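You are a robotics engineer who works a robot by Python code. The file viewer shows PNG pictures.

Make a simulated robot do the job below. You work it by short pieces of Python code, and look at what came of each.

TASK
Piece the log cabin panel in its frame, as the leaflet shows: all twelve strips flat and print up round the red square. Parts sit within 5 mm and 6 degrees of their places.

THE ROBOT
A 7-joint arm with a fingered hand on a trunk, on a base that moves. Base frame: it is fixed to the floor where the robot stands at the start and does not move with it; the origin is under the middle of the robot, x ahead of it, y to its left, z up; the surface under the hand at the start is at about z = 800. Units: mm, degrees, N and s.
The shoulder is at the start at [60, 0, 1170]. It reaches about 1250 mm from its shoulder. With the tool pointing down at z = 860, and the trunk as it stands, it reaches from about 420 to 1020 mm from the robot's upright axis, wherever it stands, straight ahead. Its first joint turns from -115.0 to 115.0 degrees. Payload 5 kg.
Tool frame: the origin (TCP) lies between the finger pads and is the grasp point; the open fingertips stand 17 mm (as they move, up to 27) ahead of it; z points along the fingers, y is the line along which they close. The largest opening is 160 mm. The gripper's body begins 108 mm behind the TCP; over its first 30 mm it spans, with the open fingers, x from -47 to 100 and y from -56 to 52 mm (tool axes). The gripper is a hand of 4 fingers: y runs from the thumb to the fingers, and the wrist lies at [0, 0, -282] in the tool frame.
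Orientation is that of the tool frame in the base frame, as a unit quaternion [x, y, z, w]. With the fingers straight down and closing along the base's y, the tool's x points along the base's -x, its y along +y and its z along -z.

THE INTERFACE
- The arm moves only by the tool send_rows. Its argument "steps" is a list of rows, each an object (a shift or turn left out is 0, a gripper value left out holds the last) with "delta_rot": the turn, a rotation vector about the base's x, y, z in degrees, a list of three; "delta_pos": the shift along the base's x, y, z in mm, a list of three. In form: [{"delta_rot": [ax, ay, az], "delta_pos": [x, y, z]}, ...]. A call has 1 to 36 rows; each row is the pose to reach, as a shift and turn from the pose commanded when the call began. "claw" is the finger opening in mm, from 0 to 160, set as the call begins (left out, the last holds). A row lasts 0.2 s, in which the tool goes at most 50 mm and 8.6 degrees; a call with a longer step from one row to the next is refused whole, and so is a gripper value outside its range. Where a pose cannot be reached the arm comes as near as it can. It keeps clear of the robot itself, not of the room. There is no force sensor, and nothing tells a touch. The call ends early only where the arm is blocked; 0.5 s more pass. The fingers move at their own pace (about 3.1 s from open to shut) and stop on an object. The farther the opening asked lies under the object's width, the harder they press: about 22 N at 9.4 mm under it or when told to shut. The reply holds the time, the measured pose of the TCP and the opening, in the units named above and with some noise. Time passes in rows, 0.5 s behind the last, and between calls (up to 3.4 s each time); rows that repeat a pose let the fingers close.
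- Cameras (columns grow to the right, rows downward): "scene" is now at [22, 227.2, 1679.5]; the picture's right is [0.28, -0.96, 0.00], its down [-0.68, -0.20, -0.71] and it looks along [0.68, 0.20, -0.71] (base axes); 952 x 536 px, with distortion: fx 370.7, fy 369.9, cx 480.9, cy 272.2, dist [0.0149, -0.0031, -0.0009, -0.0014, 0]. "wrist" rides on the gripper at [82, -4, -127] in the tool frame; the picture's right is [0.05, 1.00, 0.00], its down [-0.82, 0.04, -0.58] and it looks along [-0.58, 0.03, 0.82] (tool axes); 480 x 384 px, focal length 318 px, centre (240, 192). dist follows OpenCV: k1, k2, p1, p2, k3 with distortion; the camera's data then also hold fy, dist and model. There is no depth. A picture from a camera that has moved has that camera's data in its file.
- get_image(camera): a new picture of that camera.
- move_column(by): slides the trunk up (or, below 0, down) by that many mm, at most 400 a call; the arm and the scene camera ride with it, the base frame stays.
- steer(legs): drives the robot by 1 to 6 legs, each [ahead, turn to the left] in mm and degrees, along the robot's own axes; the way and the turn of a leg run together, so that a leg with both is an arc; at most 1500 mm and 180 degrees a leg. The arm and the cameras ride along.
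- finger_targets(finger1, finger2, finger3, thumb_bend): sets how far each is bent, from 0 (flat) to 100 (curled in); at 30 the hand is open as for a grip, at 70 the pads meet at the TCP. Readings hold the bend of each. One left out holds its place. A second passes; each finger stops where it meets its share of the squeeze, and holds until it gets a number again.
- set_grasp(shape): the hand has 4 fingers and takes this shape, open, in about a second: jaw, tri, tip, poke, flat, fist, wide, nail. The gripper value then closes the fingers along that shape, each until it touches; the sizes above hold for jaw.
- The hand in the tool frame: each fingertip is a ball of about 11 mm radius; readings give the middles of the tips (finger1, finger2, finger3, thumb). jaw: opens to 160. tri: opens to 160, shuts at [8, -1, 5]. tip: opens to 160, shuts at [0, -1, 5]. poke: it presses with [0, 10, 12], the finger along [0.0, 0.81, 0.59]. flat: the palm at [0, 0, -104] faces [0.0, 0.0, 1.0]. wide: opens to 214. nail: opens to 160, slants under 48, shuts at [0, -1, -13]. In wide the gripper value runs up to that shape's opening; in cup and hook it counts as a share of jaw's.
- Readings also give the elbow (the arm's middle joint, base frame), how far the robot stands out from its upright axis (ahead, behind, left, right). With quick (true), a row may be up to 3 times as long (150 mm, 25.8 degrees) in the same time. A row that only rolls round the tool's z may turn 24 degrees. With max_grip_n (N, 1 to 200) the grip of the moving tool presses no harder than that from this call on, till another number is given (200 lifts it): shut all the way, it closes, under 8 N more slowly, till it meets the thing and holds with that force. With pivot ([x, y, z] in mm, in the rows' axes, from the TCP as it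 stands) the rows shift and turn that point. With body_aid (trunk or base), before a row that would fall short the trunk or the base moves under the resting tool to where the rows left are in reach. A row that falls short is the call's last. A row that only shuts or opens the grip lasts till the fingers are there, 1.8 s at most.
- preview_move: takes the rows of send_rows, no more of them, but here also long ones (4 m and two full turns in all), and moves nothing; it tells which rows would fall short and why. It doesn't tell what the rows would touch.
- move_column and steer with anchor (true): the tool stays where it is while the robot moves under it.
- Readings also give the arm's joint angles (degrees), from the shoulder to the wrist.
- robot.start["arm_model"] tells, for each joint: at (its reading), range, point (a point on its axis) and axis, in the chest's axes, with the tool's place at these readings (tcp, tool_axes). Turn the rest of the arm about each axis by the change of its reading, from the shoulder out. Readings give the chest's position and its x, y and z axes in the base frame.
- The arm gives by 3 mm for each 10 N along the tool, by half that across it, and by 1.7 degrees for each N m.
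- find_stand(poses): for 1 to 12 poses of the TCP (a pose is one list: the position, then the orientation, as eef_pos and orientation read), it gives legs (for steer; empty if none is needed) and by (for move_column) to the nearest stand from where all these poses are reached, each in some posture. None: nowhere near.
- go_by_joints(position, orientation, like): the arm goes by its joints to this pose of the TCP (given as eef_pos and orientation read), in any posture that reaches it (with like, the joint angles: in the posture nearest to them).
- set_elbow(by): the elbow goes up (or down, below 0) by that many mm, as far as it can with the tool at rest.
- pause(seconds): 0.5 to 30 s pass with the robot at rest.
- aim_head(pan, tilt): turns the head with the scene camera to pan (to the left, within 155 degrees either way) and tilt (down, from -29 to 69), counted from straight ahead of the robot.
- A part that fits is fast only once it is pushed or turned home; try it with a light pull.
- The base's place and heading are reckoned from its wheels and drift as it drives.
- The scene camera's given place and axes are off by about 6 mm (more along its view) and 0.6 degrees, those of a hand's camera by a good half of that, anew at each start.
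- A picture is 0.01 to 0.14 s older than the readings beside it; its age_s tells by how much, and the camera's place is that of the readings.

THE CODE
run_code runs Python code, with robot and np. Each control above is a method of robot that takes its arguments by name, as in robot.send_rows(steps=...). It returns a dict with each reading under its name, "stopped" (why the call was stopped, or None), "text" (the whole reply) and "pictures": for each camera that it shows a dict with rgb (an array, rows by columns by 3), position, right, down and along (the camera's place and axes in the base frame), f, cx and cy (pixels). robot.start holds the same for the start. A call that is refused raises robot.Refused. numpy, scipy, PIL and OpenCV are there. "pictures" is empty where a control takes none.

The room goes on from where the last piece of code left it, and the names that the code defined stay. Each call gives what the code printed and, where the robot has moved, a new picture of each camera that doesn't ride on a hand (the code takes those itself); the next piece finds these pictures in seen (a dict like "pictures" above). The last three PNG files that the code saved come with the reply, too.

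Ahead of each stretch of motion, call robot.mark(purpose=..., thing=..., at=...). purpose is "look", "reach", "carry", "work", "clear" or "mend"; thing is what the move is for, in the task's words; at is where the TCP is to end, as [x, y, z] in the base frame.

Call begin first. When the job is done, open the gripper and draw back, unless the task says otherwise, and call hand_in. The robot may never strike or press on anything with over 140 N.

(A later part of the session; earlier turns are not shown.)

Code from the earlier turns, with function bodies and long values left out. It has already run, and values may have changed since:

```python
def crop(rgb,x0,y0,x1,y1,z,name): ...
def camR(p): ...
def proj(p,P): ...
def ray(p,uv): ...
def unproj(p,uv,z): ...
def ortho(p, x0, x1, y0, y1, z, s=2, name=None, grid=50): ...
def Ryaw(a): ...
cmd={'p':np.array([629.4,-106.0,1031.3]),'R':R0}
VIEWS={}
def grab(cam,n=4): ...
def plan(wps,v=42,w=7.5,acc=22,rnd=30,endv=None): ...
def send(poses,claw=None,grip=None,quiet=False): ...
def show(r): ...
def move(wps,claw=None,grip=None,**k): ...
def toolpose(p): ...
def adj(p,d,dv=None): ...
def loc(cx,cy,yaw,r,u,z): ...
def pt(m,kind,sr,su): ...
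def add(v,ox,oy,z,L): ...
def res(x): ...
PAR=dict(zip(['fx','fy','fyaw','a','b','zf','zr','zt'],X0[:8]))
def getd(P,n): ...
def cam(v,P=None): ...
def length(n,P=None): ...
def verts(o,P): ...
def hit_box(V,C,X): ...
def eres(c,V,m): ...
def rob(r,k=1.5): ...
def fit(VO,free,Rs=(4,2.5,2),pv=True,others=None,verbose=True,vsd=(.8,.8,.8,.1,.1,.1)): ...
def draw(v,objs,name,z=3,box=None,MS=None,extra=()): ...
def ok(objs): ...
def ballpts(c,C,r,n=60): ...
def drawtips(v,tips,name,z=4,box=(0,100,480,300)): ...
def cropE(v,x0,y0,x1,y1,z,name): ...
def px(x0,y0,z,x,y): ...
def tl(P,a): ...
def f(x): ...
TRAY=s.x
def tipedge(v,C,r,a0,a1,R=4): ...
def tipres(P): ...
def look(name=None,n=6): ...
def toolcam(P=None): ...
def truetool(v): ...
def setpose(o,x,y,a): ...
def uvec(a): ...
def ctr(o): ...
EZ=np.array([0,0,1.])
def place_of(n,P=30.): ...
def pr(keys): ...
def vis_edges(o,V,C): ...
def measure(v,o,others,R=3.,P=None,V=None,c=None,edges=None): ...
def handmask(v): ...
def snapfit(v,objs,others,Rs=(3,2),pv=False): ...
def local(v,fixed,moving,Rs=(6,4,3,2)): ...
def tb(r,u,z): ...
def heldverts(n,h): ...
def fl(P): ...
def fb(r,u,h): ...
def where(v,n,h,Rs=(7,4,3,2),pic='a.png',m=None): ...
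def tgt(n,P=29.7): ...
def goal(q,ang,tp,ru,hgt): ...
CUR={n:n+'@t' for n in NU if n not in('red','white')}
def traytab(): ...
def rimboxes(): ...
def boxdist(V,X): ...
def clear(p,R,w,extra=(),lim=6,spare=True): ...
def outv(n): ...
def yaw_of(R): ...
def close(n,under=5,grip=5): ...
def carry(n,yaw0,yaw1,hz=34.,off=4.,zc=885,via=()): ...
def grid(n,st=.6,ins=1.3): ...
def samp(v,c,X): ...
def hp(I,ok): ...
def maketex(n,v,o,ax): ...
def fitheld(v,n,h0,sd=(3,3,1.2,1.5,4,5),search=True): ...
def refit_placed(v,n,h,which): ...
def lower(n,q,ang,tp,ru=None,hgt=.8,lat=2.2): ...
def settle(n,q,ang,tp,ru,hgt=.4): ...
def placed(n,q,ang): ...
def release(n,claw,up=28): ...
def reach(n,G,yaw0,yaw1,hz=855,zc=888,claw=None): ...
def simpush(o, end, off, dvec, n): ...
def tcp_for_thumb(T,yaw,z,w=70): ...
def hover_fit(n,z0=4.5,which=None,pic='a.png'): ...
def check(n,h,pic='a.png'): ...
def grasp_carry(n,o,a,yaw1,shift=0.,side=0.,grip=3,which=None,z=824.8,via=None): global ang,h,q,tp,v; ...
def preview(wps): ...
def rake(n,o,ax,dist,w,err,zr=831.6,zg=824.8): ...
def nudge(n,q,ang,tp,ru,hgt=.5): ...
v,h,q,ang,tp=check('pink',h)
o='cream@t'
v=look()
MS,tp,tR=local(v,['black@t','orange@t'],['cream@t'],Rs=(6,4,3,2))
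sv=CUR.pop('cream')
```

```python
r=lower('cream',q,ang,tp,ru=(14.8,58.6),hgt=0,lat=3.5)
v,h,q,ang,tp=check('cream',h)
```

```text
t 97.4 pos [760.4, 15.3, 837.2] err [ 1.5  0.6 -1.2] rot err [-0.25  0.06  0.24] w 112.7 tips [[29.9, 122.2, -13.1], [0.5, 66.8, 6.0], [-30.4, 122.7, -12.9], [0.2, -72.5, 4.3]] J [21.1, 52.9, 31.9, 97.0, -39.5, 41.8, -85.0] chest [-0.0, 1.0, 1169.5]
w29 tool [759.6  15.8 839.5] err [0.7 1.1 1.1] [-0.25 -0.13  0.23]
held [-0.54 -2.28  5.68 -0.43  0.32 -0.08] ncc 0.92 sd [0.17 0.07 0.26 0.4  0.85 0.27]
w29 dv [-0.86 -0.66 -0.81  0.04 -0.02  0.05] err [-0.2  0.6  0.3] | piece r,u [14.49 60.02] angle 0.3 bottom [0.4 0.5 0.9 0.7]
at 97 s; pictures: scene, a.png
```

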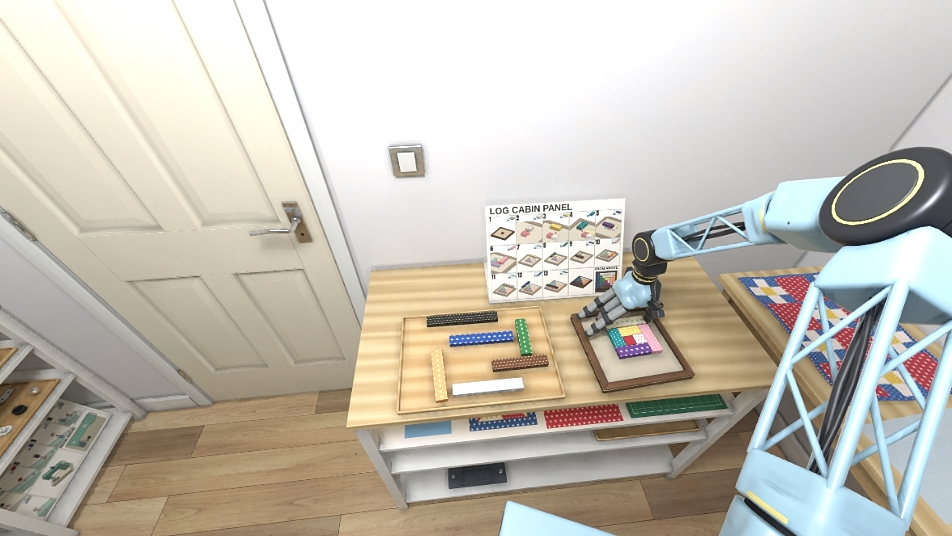

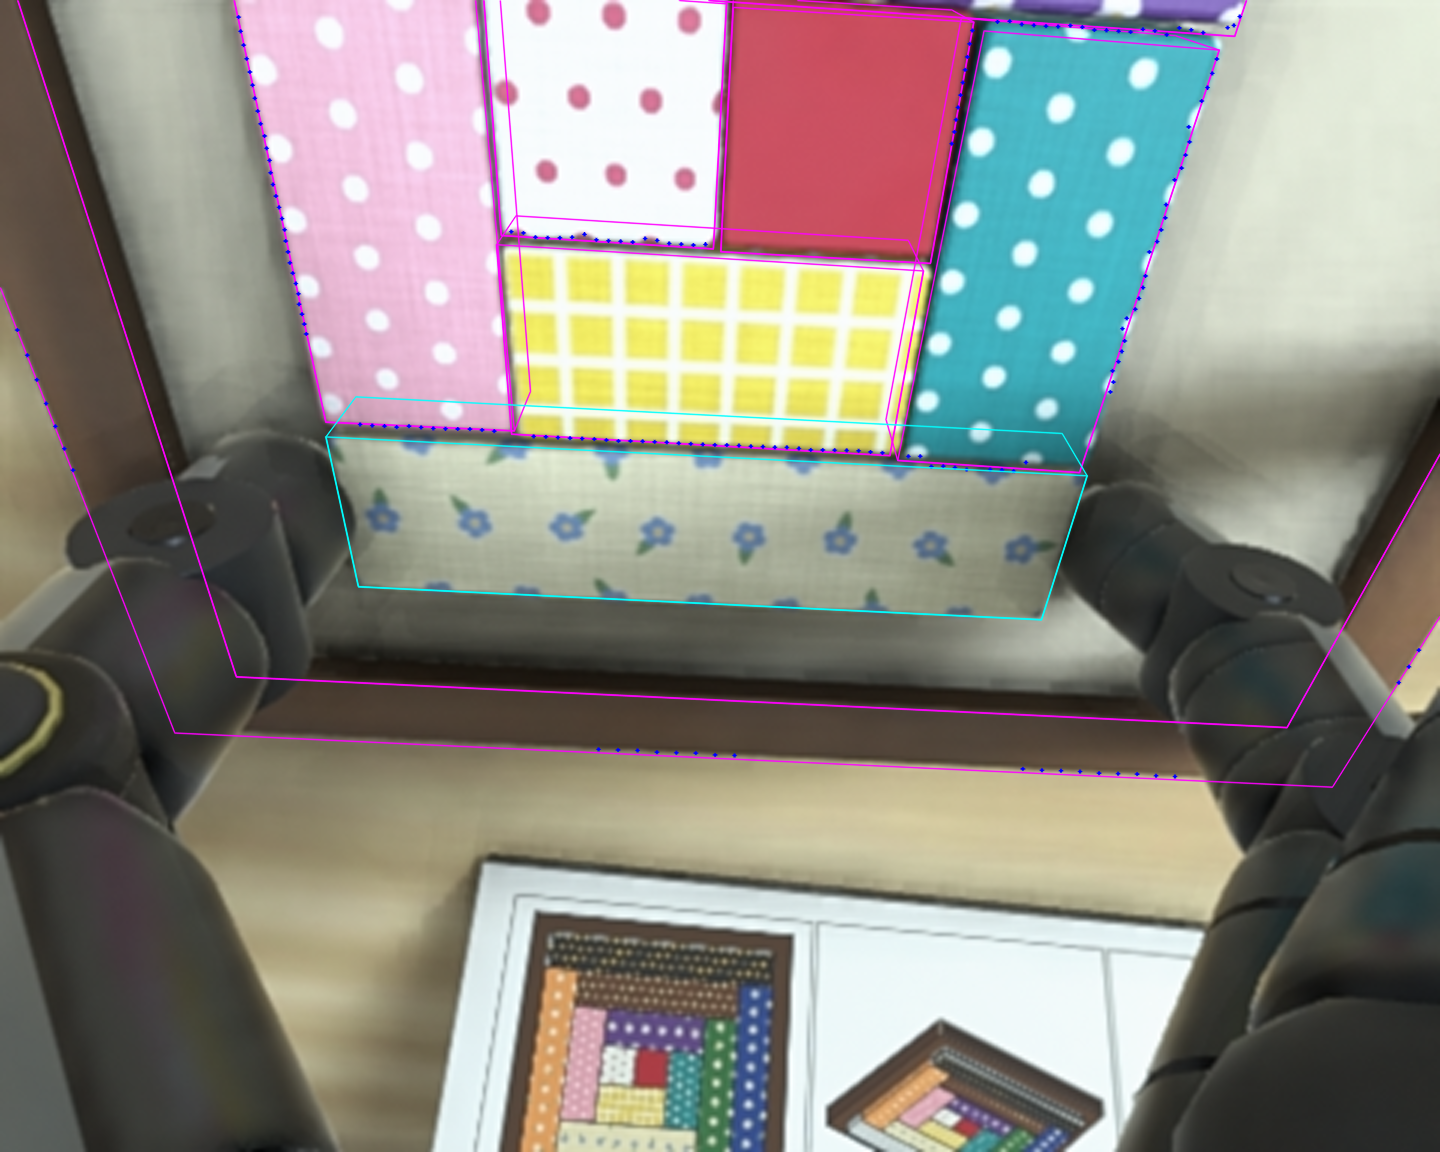

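```python
placed('cream',q,ang); release('cream',125)
o='green@t'; r=reach('green',tb(7,726,0),PAR['fyaw'],PAR[o+'a']+90)
v=look()
MS,tp,tR=local(v,['blue@t','black@t','pale@t'],['green@t','brown@t2'],Rs=(6,4,3,2)); draw(v,list(CUR.values()),'a.png',MS=MS,extra=list(rimboxes().values()))
maketex('green',v,o,PAR[o+'a']+180); traytab()
```

```text
t 103.2 pos [677.6, 264.6, 855.6] err [0.9 1.6 0.6] rot err [-0.19  0.13  0.14] w 123.8 tips [[30.2, 121.9, -12.1], [-0.3, 73.2, 5.9], [-30.2, 122.0, -12.5], [0.3, -74.5, 4.3]] J [11.1, 56.8, 48.7, 101.9, -56.0, 49.4, -135.7] chest [0.6, 0.6, 1170.1]
w30 tool [677.6 264.1 854.8] err [ 0.9  1.1 -0.2] [-0.16  0.08  0.14]
w30 dv [-0.43  0.06  2.26  0.13 -0.06 -0.  ] true tool [677.3 264.4 857.2] err [0.5 1.4 2.2] [-0.03  0.03  0.14]
green@tx=644.76 green@ty=286.82 green@ta=20.82 brown@t2x=558.57 brown@t2y=277.77 brown@t2a=112.97
green ends [-28.  645.9] [-26.  764.4] ang -1.0
brown ends [ 23.6 623.3] [-124.8  620.2] ang 91.2
orange ends [-258.9  534.4] [-270.8  682.3] ang 4.6
pale ends [-52.7 560.3] [-231.   559.2] ang 90.3
blue ends [-56.9 710. ] [-235.2  708.7] ang 90.4
black ends [-88.5 786. ] [-296.7  786.4] ang 89.9
at 103 s; pictures: scene, a.png
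```

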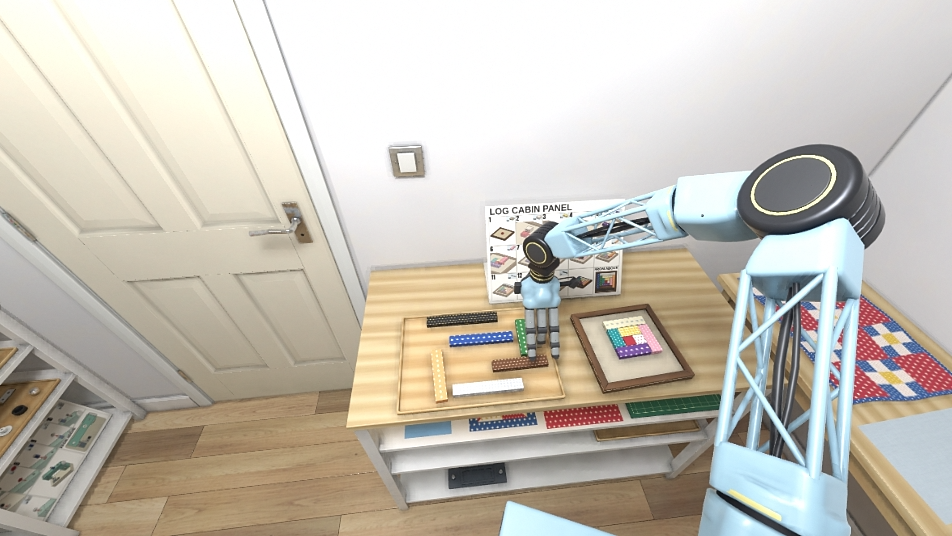

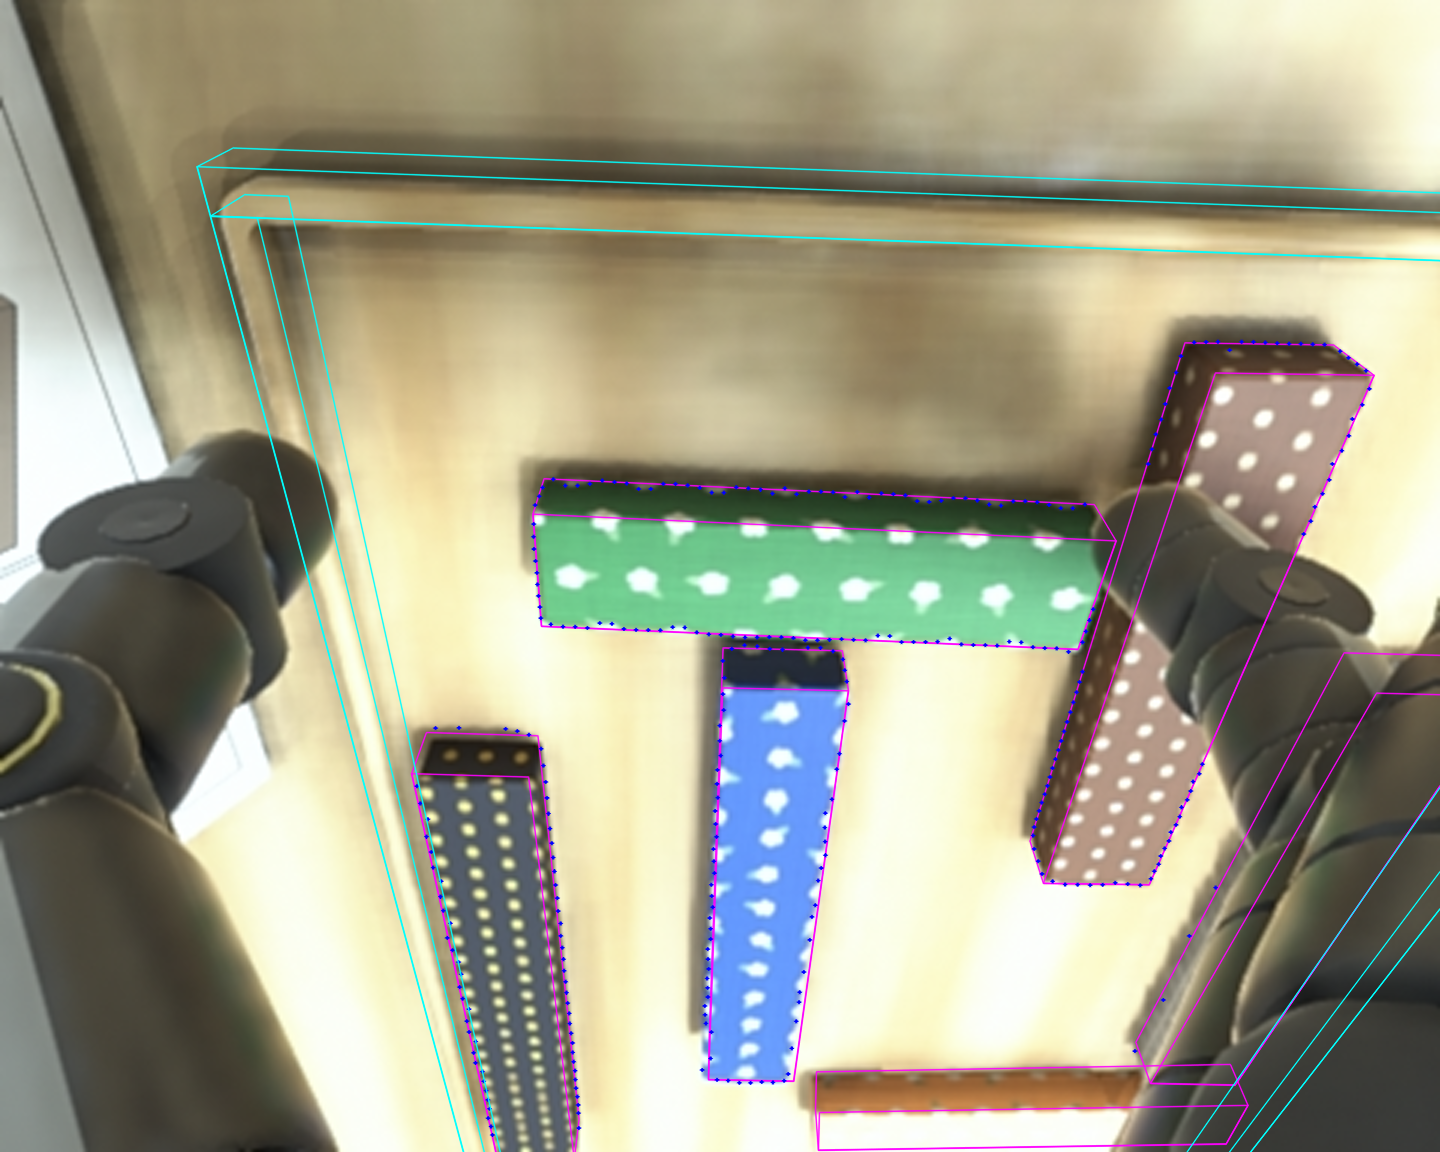

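```python
o='green@t'; ax=PAR[o+'a']+180; Rw=Ryaw(ax-90); err=(tp-cmd['p'])*[.5,.5,0]; yv=uvec(ax)
path=[(6,654,846),(6,653,837),(6,652,831.8),(5.5,645,831.2),(3,636,831.2),(-4,629,831.2),(-14,627,831.2),(-24,627,831.2),(-28,628.5,829),(-28.3,630.3,826),(-28.3,630.5,824.5)]
rows=[(tb(*p_)-yv*75-err,Rw) for p_ in path]
robot.mark(purpose='reach',thing='green strip',at=[float(x) for x in rows[-1][0]])
r=send(rows,claw=128)
v=look(); MS,tp,tR=local(v,['blue@t','black@t'],['green@t'],Rs=(6,4,2)); draw(v,list(CUR.values()),'a.png',MS=MS)
print(tR.inv().apply(verts('green@t',PAR)[:4]-tp).round(1))
```

```text
t 105.7 pos [645.2, 285.6, 823.7] err [ 0.4 -0.7 -0.8] rot err [-0.12  0.22 -0.04] w 124.9 tips [[30.2, 121.9, -12.1], [0.1, 74.3, 5.3], [-30.2, 122.0, -12.5], [0.2, -76.4, 4.4]] J [7.8, 57.8, 46.6, 104.8, -59.1, 45.9, -129.6] chest [0.5, 0.5, 1170.3]
w31 tool [645.4 285.4 824.9] err [ 0.6 -0.9  0.4] [-0.12  0.05 -0.06]
w31 dv [-0.33  0.16  0.37  0.21 -0.11  0.06] true tool [645.2 285.9 825.4] err [ 0.4 -0.4  0.9] [ 0.09 -0.06 -0.  ]
green@tx=645.36 green@ty=285.37 green@ta=20.89
[[-13.8  59.3   5.1]
 [ 15.1  59.3   5.1]
 [ 14.9 -59.2   5.2]
 [-13.9 -59.2   5.3]]
at 106 s; pictures: scene, a.png
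```

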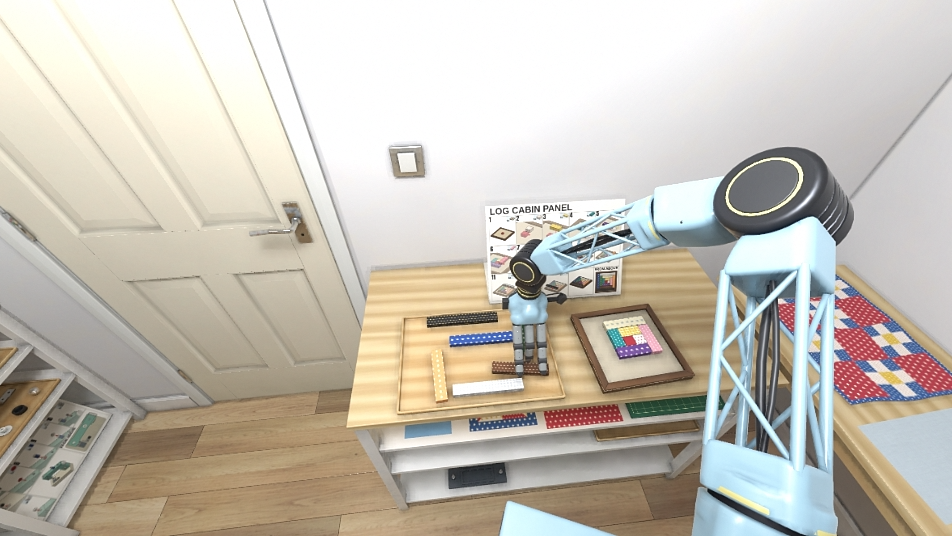

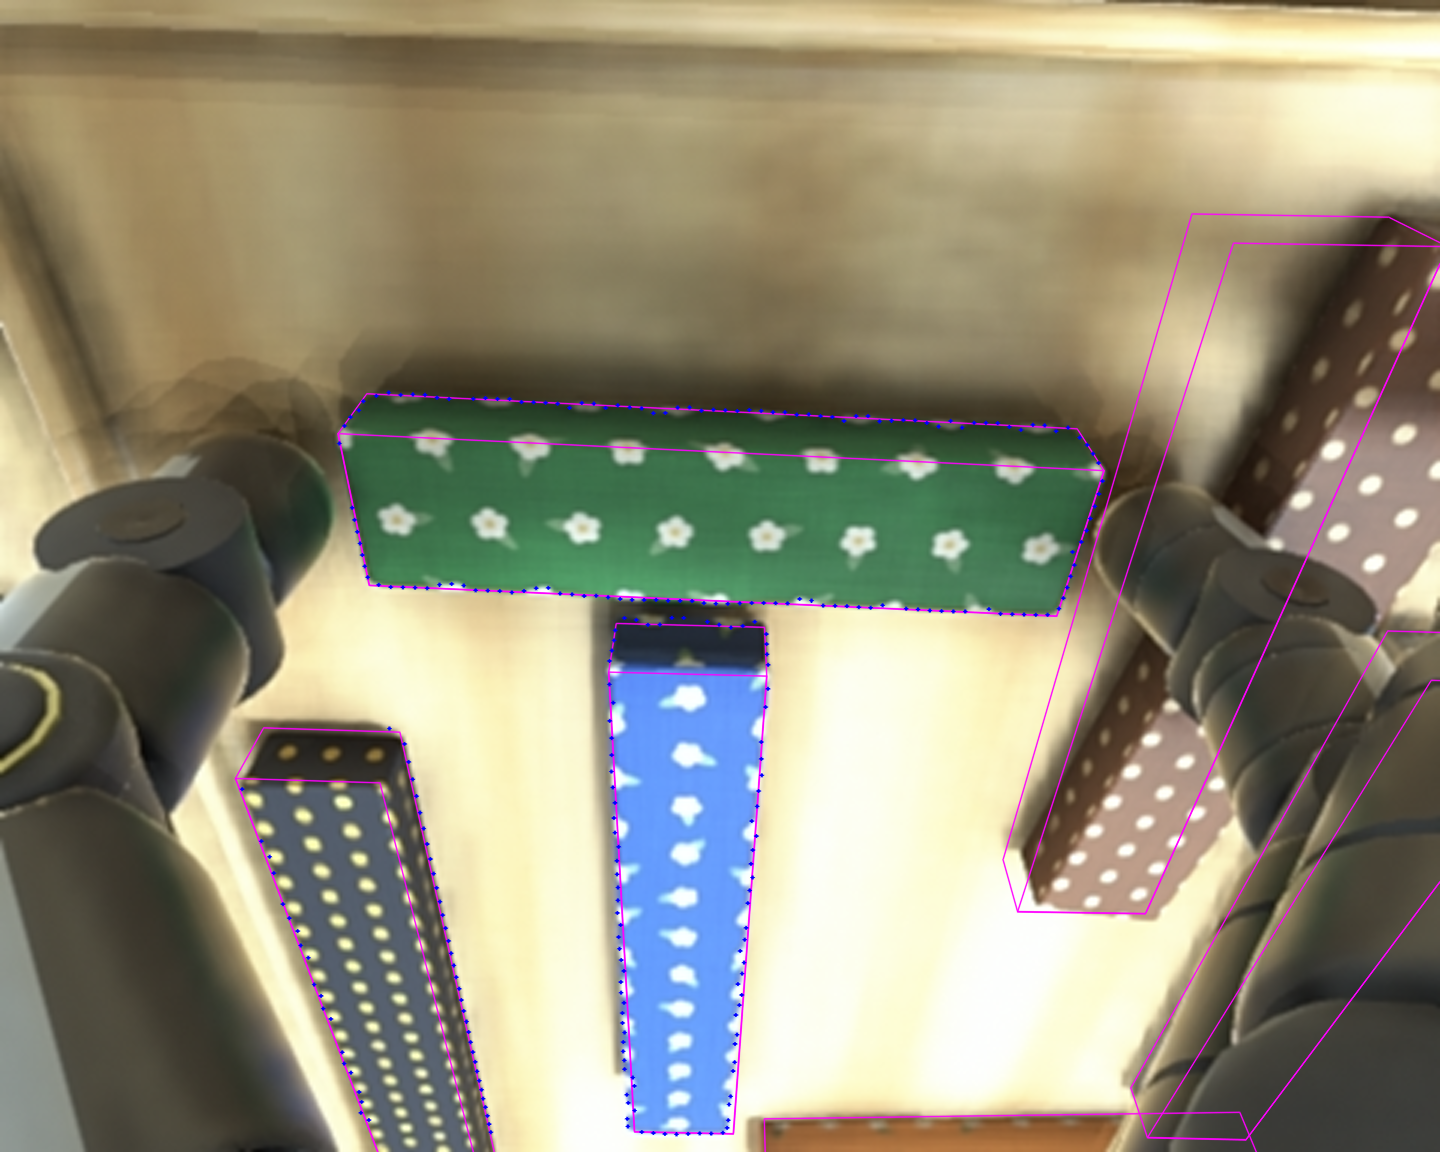

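```python
maketex('green',v,'green@t',PAR['green@ta']+180)
if close('green',under=6.5,grip=3):
    del CUR['green']; carry('green',PAR['green@ta']+90,PAR['fyaw']+90); v,h,q,ang,tp=hover_fit('green',z0=5,which=['purple@f','teal@f','cream@f'])
```

```text
t 106.8 pos [645.0, 285.5, 824.1] err [ 0.2 -0.8 -0.4] rot err [-0.09  0.07 -0.04] w 115.9 tips [[29.7, 117.9, -8.9], [-0.2, 65.2, 6.3], [-30.4, 118.5, -9.1], [0.3, -73.8, 4.6]] J [7.8, 57.8, 46.6, 104.9, -59.2, 45.8, -129.6] chest [0.4, 0.4, 1170.3]
t 109.2 pos [687.2, 64.4, 851.0] err [ 1.8  0.6 -1.2] rot err [ 0.1  -0.06 -0.05] w 114.2 tips [[30.2, 109.6, -4.0], [0.0, 66.1, 6.4], [-29.9, 110.8, -4.8], [0.3, -73.8, 4.6]] J [30.9, 55.0, 49.7, 108.6, -59.1, 46.6, -153.9] chest [-0.3, -0.5, 1169.5]
w32 tool [687.7  64.7 852.1] err [ 2.3  1.  -0.1] [ 0.14 -0.14 -0.06]
held [ 0.49 -2.36  5.32 -0.49 -0.05 -0.05] ncc 0.99 sd [0.2  0.09 0.29 0.43 0.84 0.29]
w32 dv [-0.76 -3.19 -0.54  0.45  0.01 -0.14] err [ 1.7 -1.2 -0. ] | piece r,u [-61.2   18.25] angle -0.15 bottom [14.4 14.2 14.4 14.7]
   purple@f [ -1.62 -29.82] -0.15
   teal@f [-29.74  15.87] -1.21
   cream@f [14.48 60.51] 0.05
w32 dv [-1.03 -3.22  0.14  0.41 -0.14 -0.18] err [ 1.8 -1.3  0.5] | piece r,u [-61.04  18.33] angle -0.19 bottom [15.1 14.8 14.8 15.1]
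at 109 s; pictures: scene, a.png
```

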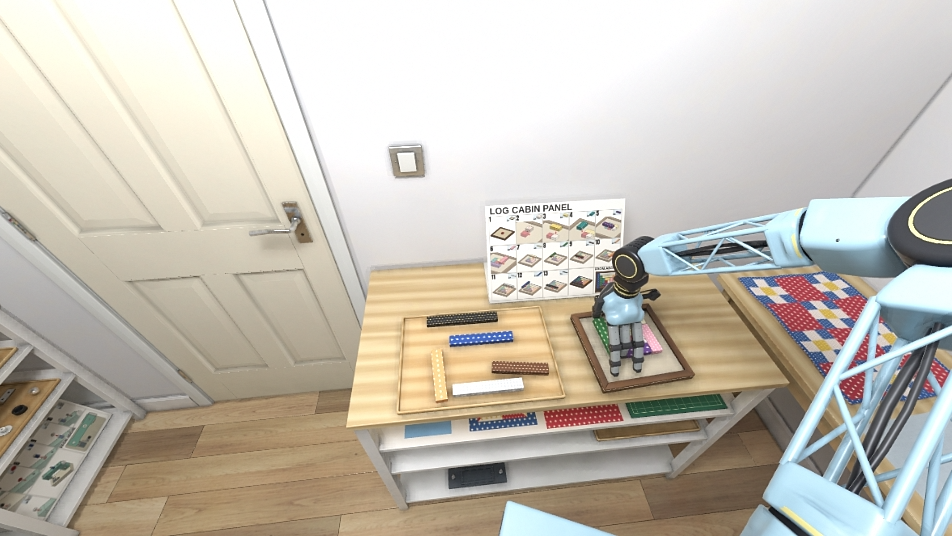

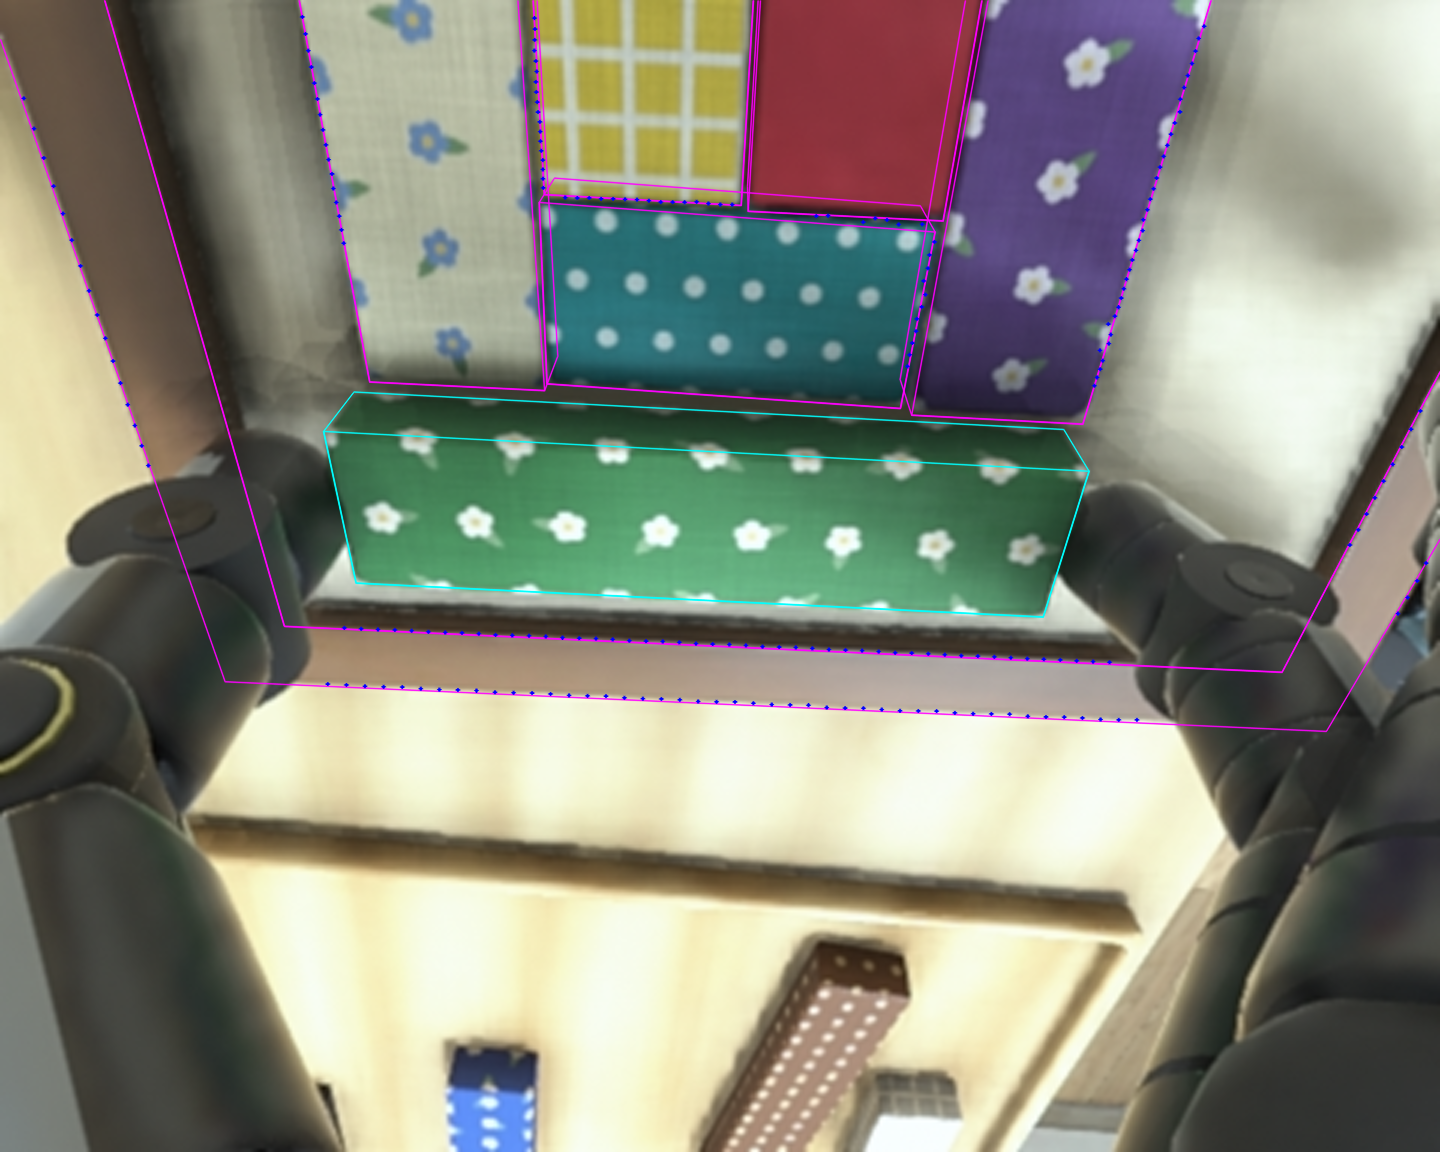

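```python
r=lower('green',q,ang,tp,ru=(-58.8,14.9),hgt=.2,lat=4)
v,h,q,ang,tp=check('green',h)
```

```text
t 110.3 pos [683.4, 60.7, 836.8] err [ 0.1  0.4 -0.6] rot err [-0.06 -0.1   0.12] w 114.2 tips [[30.2, 109.6, -4.0], [0.0, 66.1, 6.4], [-29.9, 110.8, -4.8], [0.3, -73.8, 4.6]] J [30.6, 55.7, 48.5, 109.2, -60.4, 45.3, -153.4] chest [-0.5, -0.6, 1169.5]
w33 tool [684.7  60.1 837.1] err [ 1.4 -0.2 -0.3] [-0.01 -0.13  0.1 ]
held [ 0.44 -2.36  5.28 -0.43  0.09 -0.07] ncc 0.99 sd [0.19 0.08 0.27 0.37 0.77 0.26]
w33 dv [-1.8  -0.55  0.18  0.21  0.08 -0.23] err [-0.3 -0.2  0.2] | piece r,u [-60.72  13.39] angle 0.12 bottom [-0.4 -0.4  0.2  0.2]
at 110 s; pictures: scene, a.png
```

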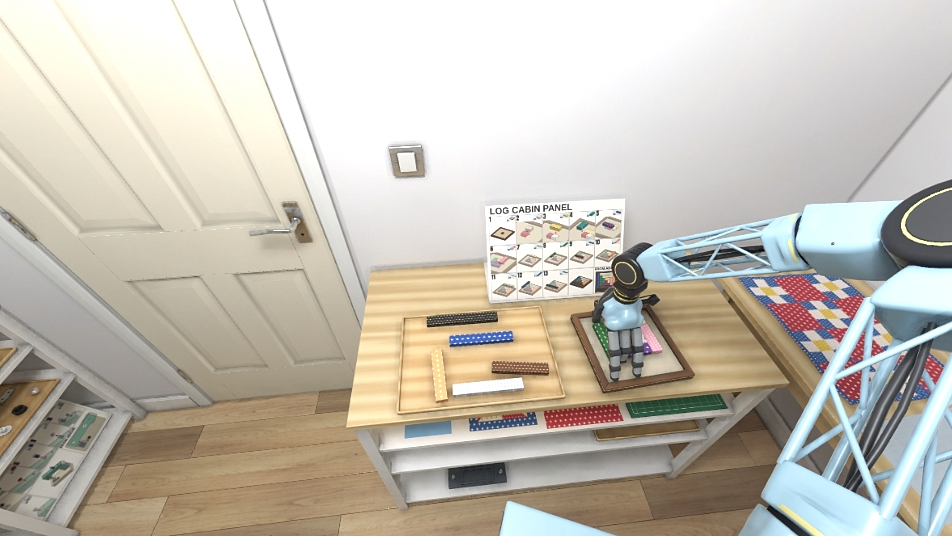

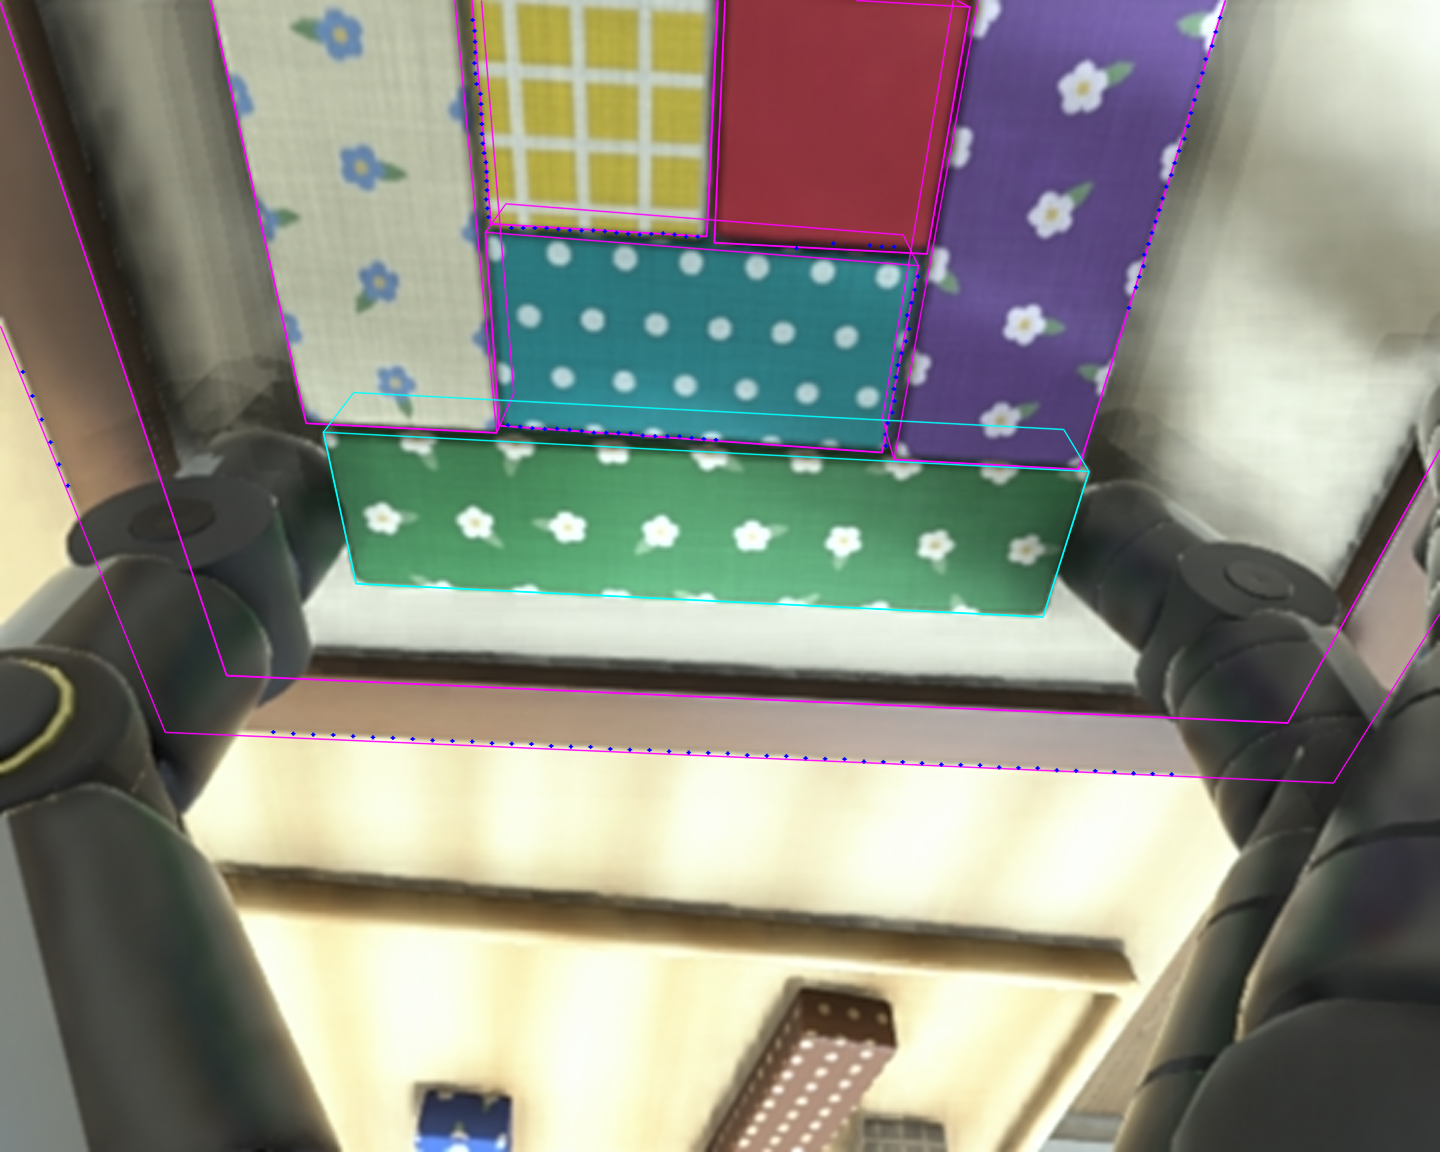

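```python
nudge('green',q,ang,tp,(-58.5,15.0),.6); v,h,q,ang,tp=check('green',h)
```

```text
w34 tool [686.   59.9 837.6] err [ 0.3  0.9 -0.5] [ 0.1  -0.13  0.09]
held [ 0.39 -2.31  5.27 -0.4   0.09 -0.03] ncc 0.99 sd [0.18 0.08 0.27 0.37 0.77 0.25]
w34 dv [-1.06 -1.71 -0.29  0.14 -0.01  0.01] err [-0.8 -0.5 -0.6] | piece r,u [-58.43  14.41] angle 0.2 bottom [-0.3 -0.4 -0.   0. ]
at 111 s; pictures: scene, a.png
```

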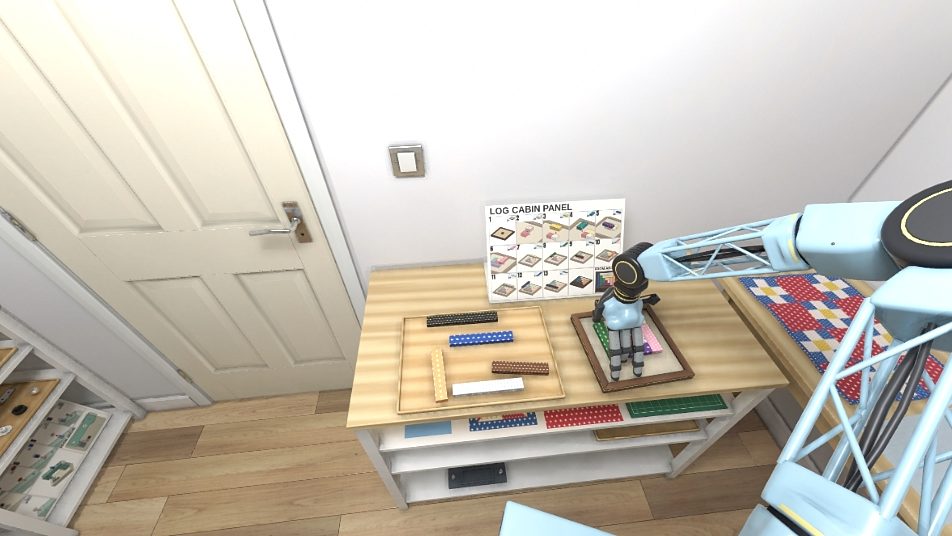

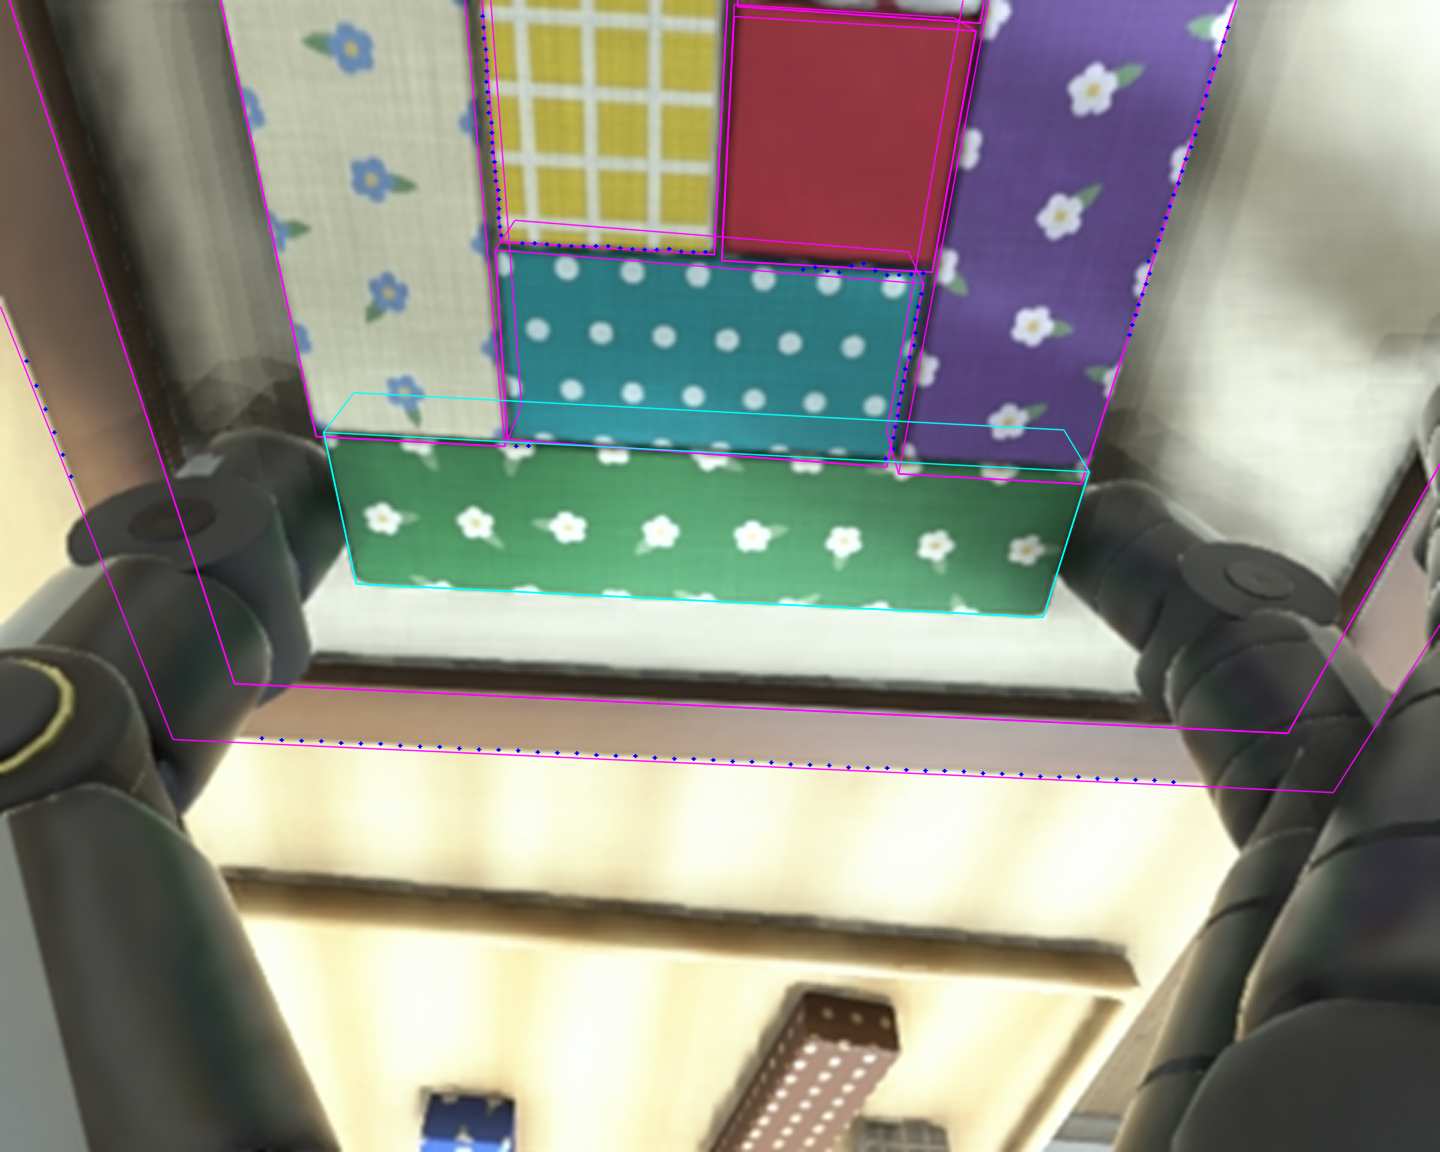

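```python
placed('green',q,ang); PAR['purple@fx'],PAR['purple@fy']=fb(.3,-29.6,0)[:2]
VIEWS['s5']=grab('scene',6)
c=cam('s5'); A=unproj(c,[[492.8,365.3],[548.3,367.0]],PAR['ztray']+PAR['H']); d=A[0]-A[1]
setpose('brown@t3',*A.mean(0)[:2],np.degrees(np.arctan2(d[1],d[0]))); CUR['brown']='brown@t3'
snapfit('s5',['brown@t3'],list(CUR.values()),Rs=(2,2,2,2)); draw('s5',list(CUR.values()),'b.png',8,(390,300,580,420)); traytab()
o='brown@t3'; q_=tl(verts(o,PAR)[:4],TRAY[0]); 
if 95<PAR[o+'a']<110:
    release('green',126)
    r=reach('brown',ctr(o),PAR['fyaw']+90,PAR[o+'a']-90,claw=160)
    v=look()
    MS,tp,tR=local(v,['blue@t','black@t','pale@t'],[o],Rs=(8,5,3,2)); draw(v,list(CUR.values()),'a.png',MS=MS,extra=list(rimboxes().values()))
    maketex('brown',v,o,PAR[o+'a']); traytab()
```

```text
brown ends [ 21.8 594.8] [-125.   616.7] ang 81.5
orange ends [-258.9  534.4] [-270.8  682.3] ang 4.6
pale ends [-52.7 560.3] [-231.   559.2] ang 90.3
blue ends [-56.9 710. ] [-235.2  708.7] ang 90.4
black ends [-88.5 786. ] [-296.7  786.4] ang 89.9
t 116.8 pos [542.5, 272.5, 853.1] err [-0.8 -0.3 -1.9] rot err [-0.14  0.21 -0.  ] w 158.8 tips [[30.5, 123.6, -14.6], [0.0, 89.5, 5.8], [-29.5, 124.5, -14.9], [-0.3, -92.1, 3.9]] J [-7.7, 40.4, 26.5, 119.8, -37.8, 28.4, -40.4] chest [-0.8, -0.9, 1171.8]
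w35 tool [542.9 272.  854.5] err [-0.5 -0.8 -0.5] [-0.32  0.12 -0.11]
w35 dv [-1.11  0.25  0.95  0.1  -0.15  0.16] true tool [542.  272.7 855.7] err [-1.4 -0.   0.7] [-0.23 -0.04  0.05]
brown@t3x=543.66 brown@t3y=273.29 brown@t3a=103.55
brown ends [ 21.5 595.6] [-125.4  616.9] ang 81.8
orange ends [-258.9  534.4] [-270.8  682.3] ang 4.6
pale ends [-52.7 560.3] [-231.   559.2] ang 90.3
blue ends [-56.9 710. ] [-235.2  708.7] ang 90.4
black ends [-88.5 786. ] [-296.7  786.4] ang 89.9
at 117 s; pictures: scene, b.png, a.png
```

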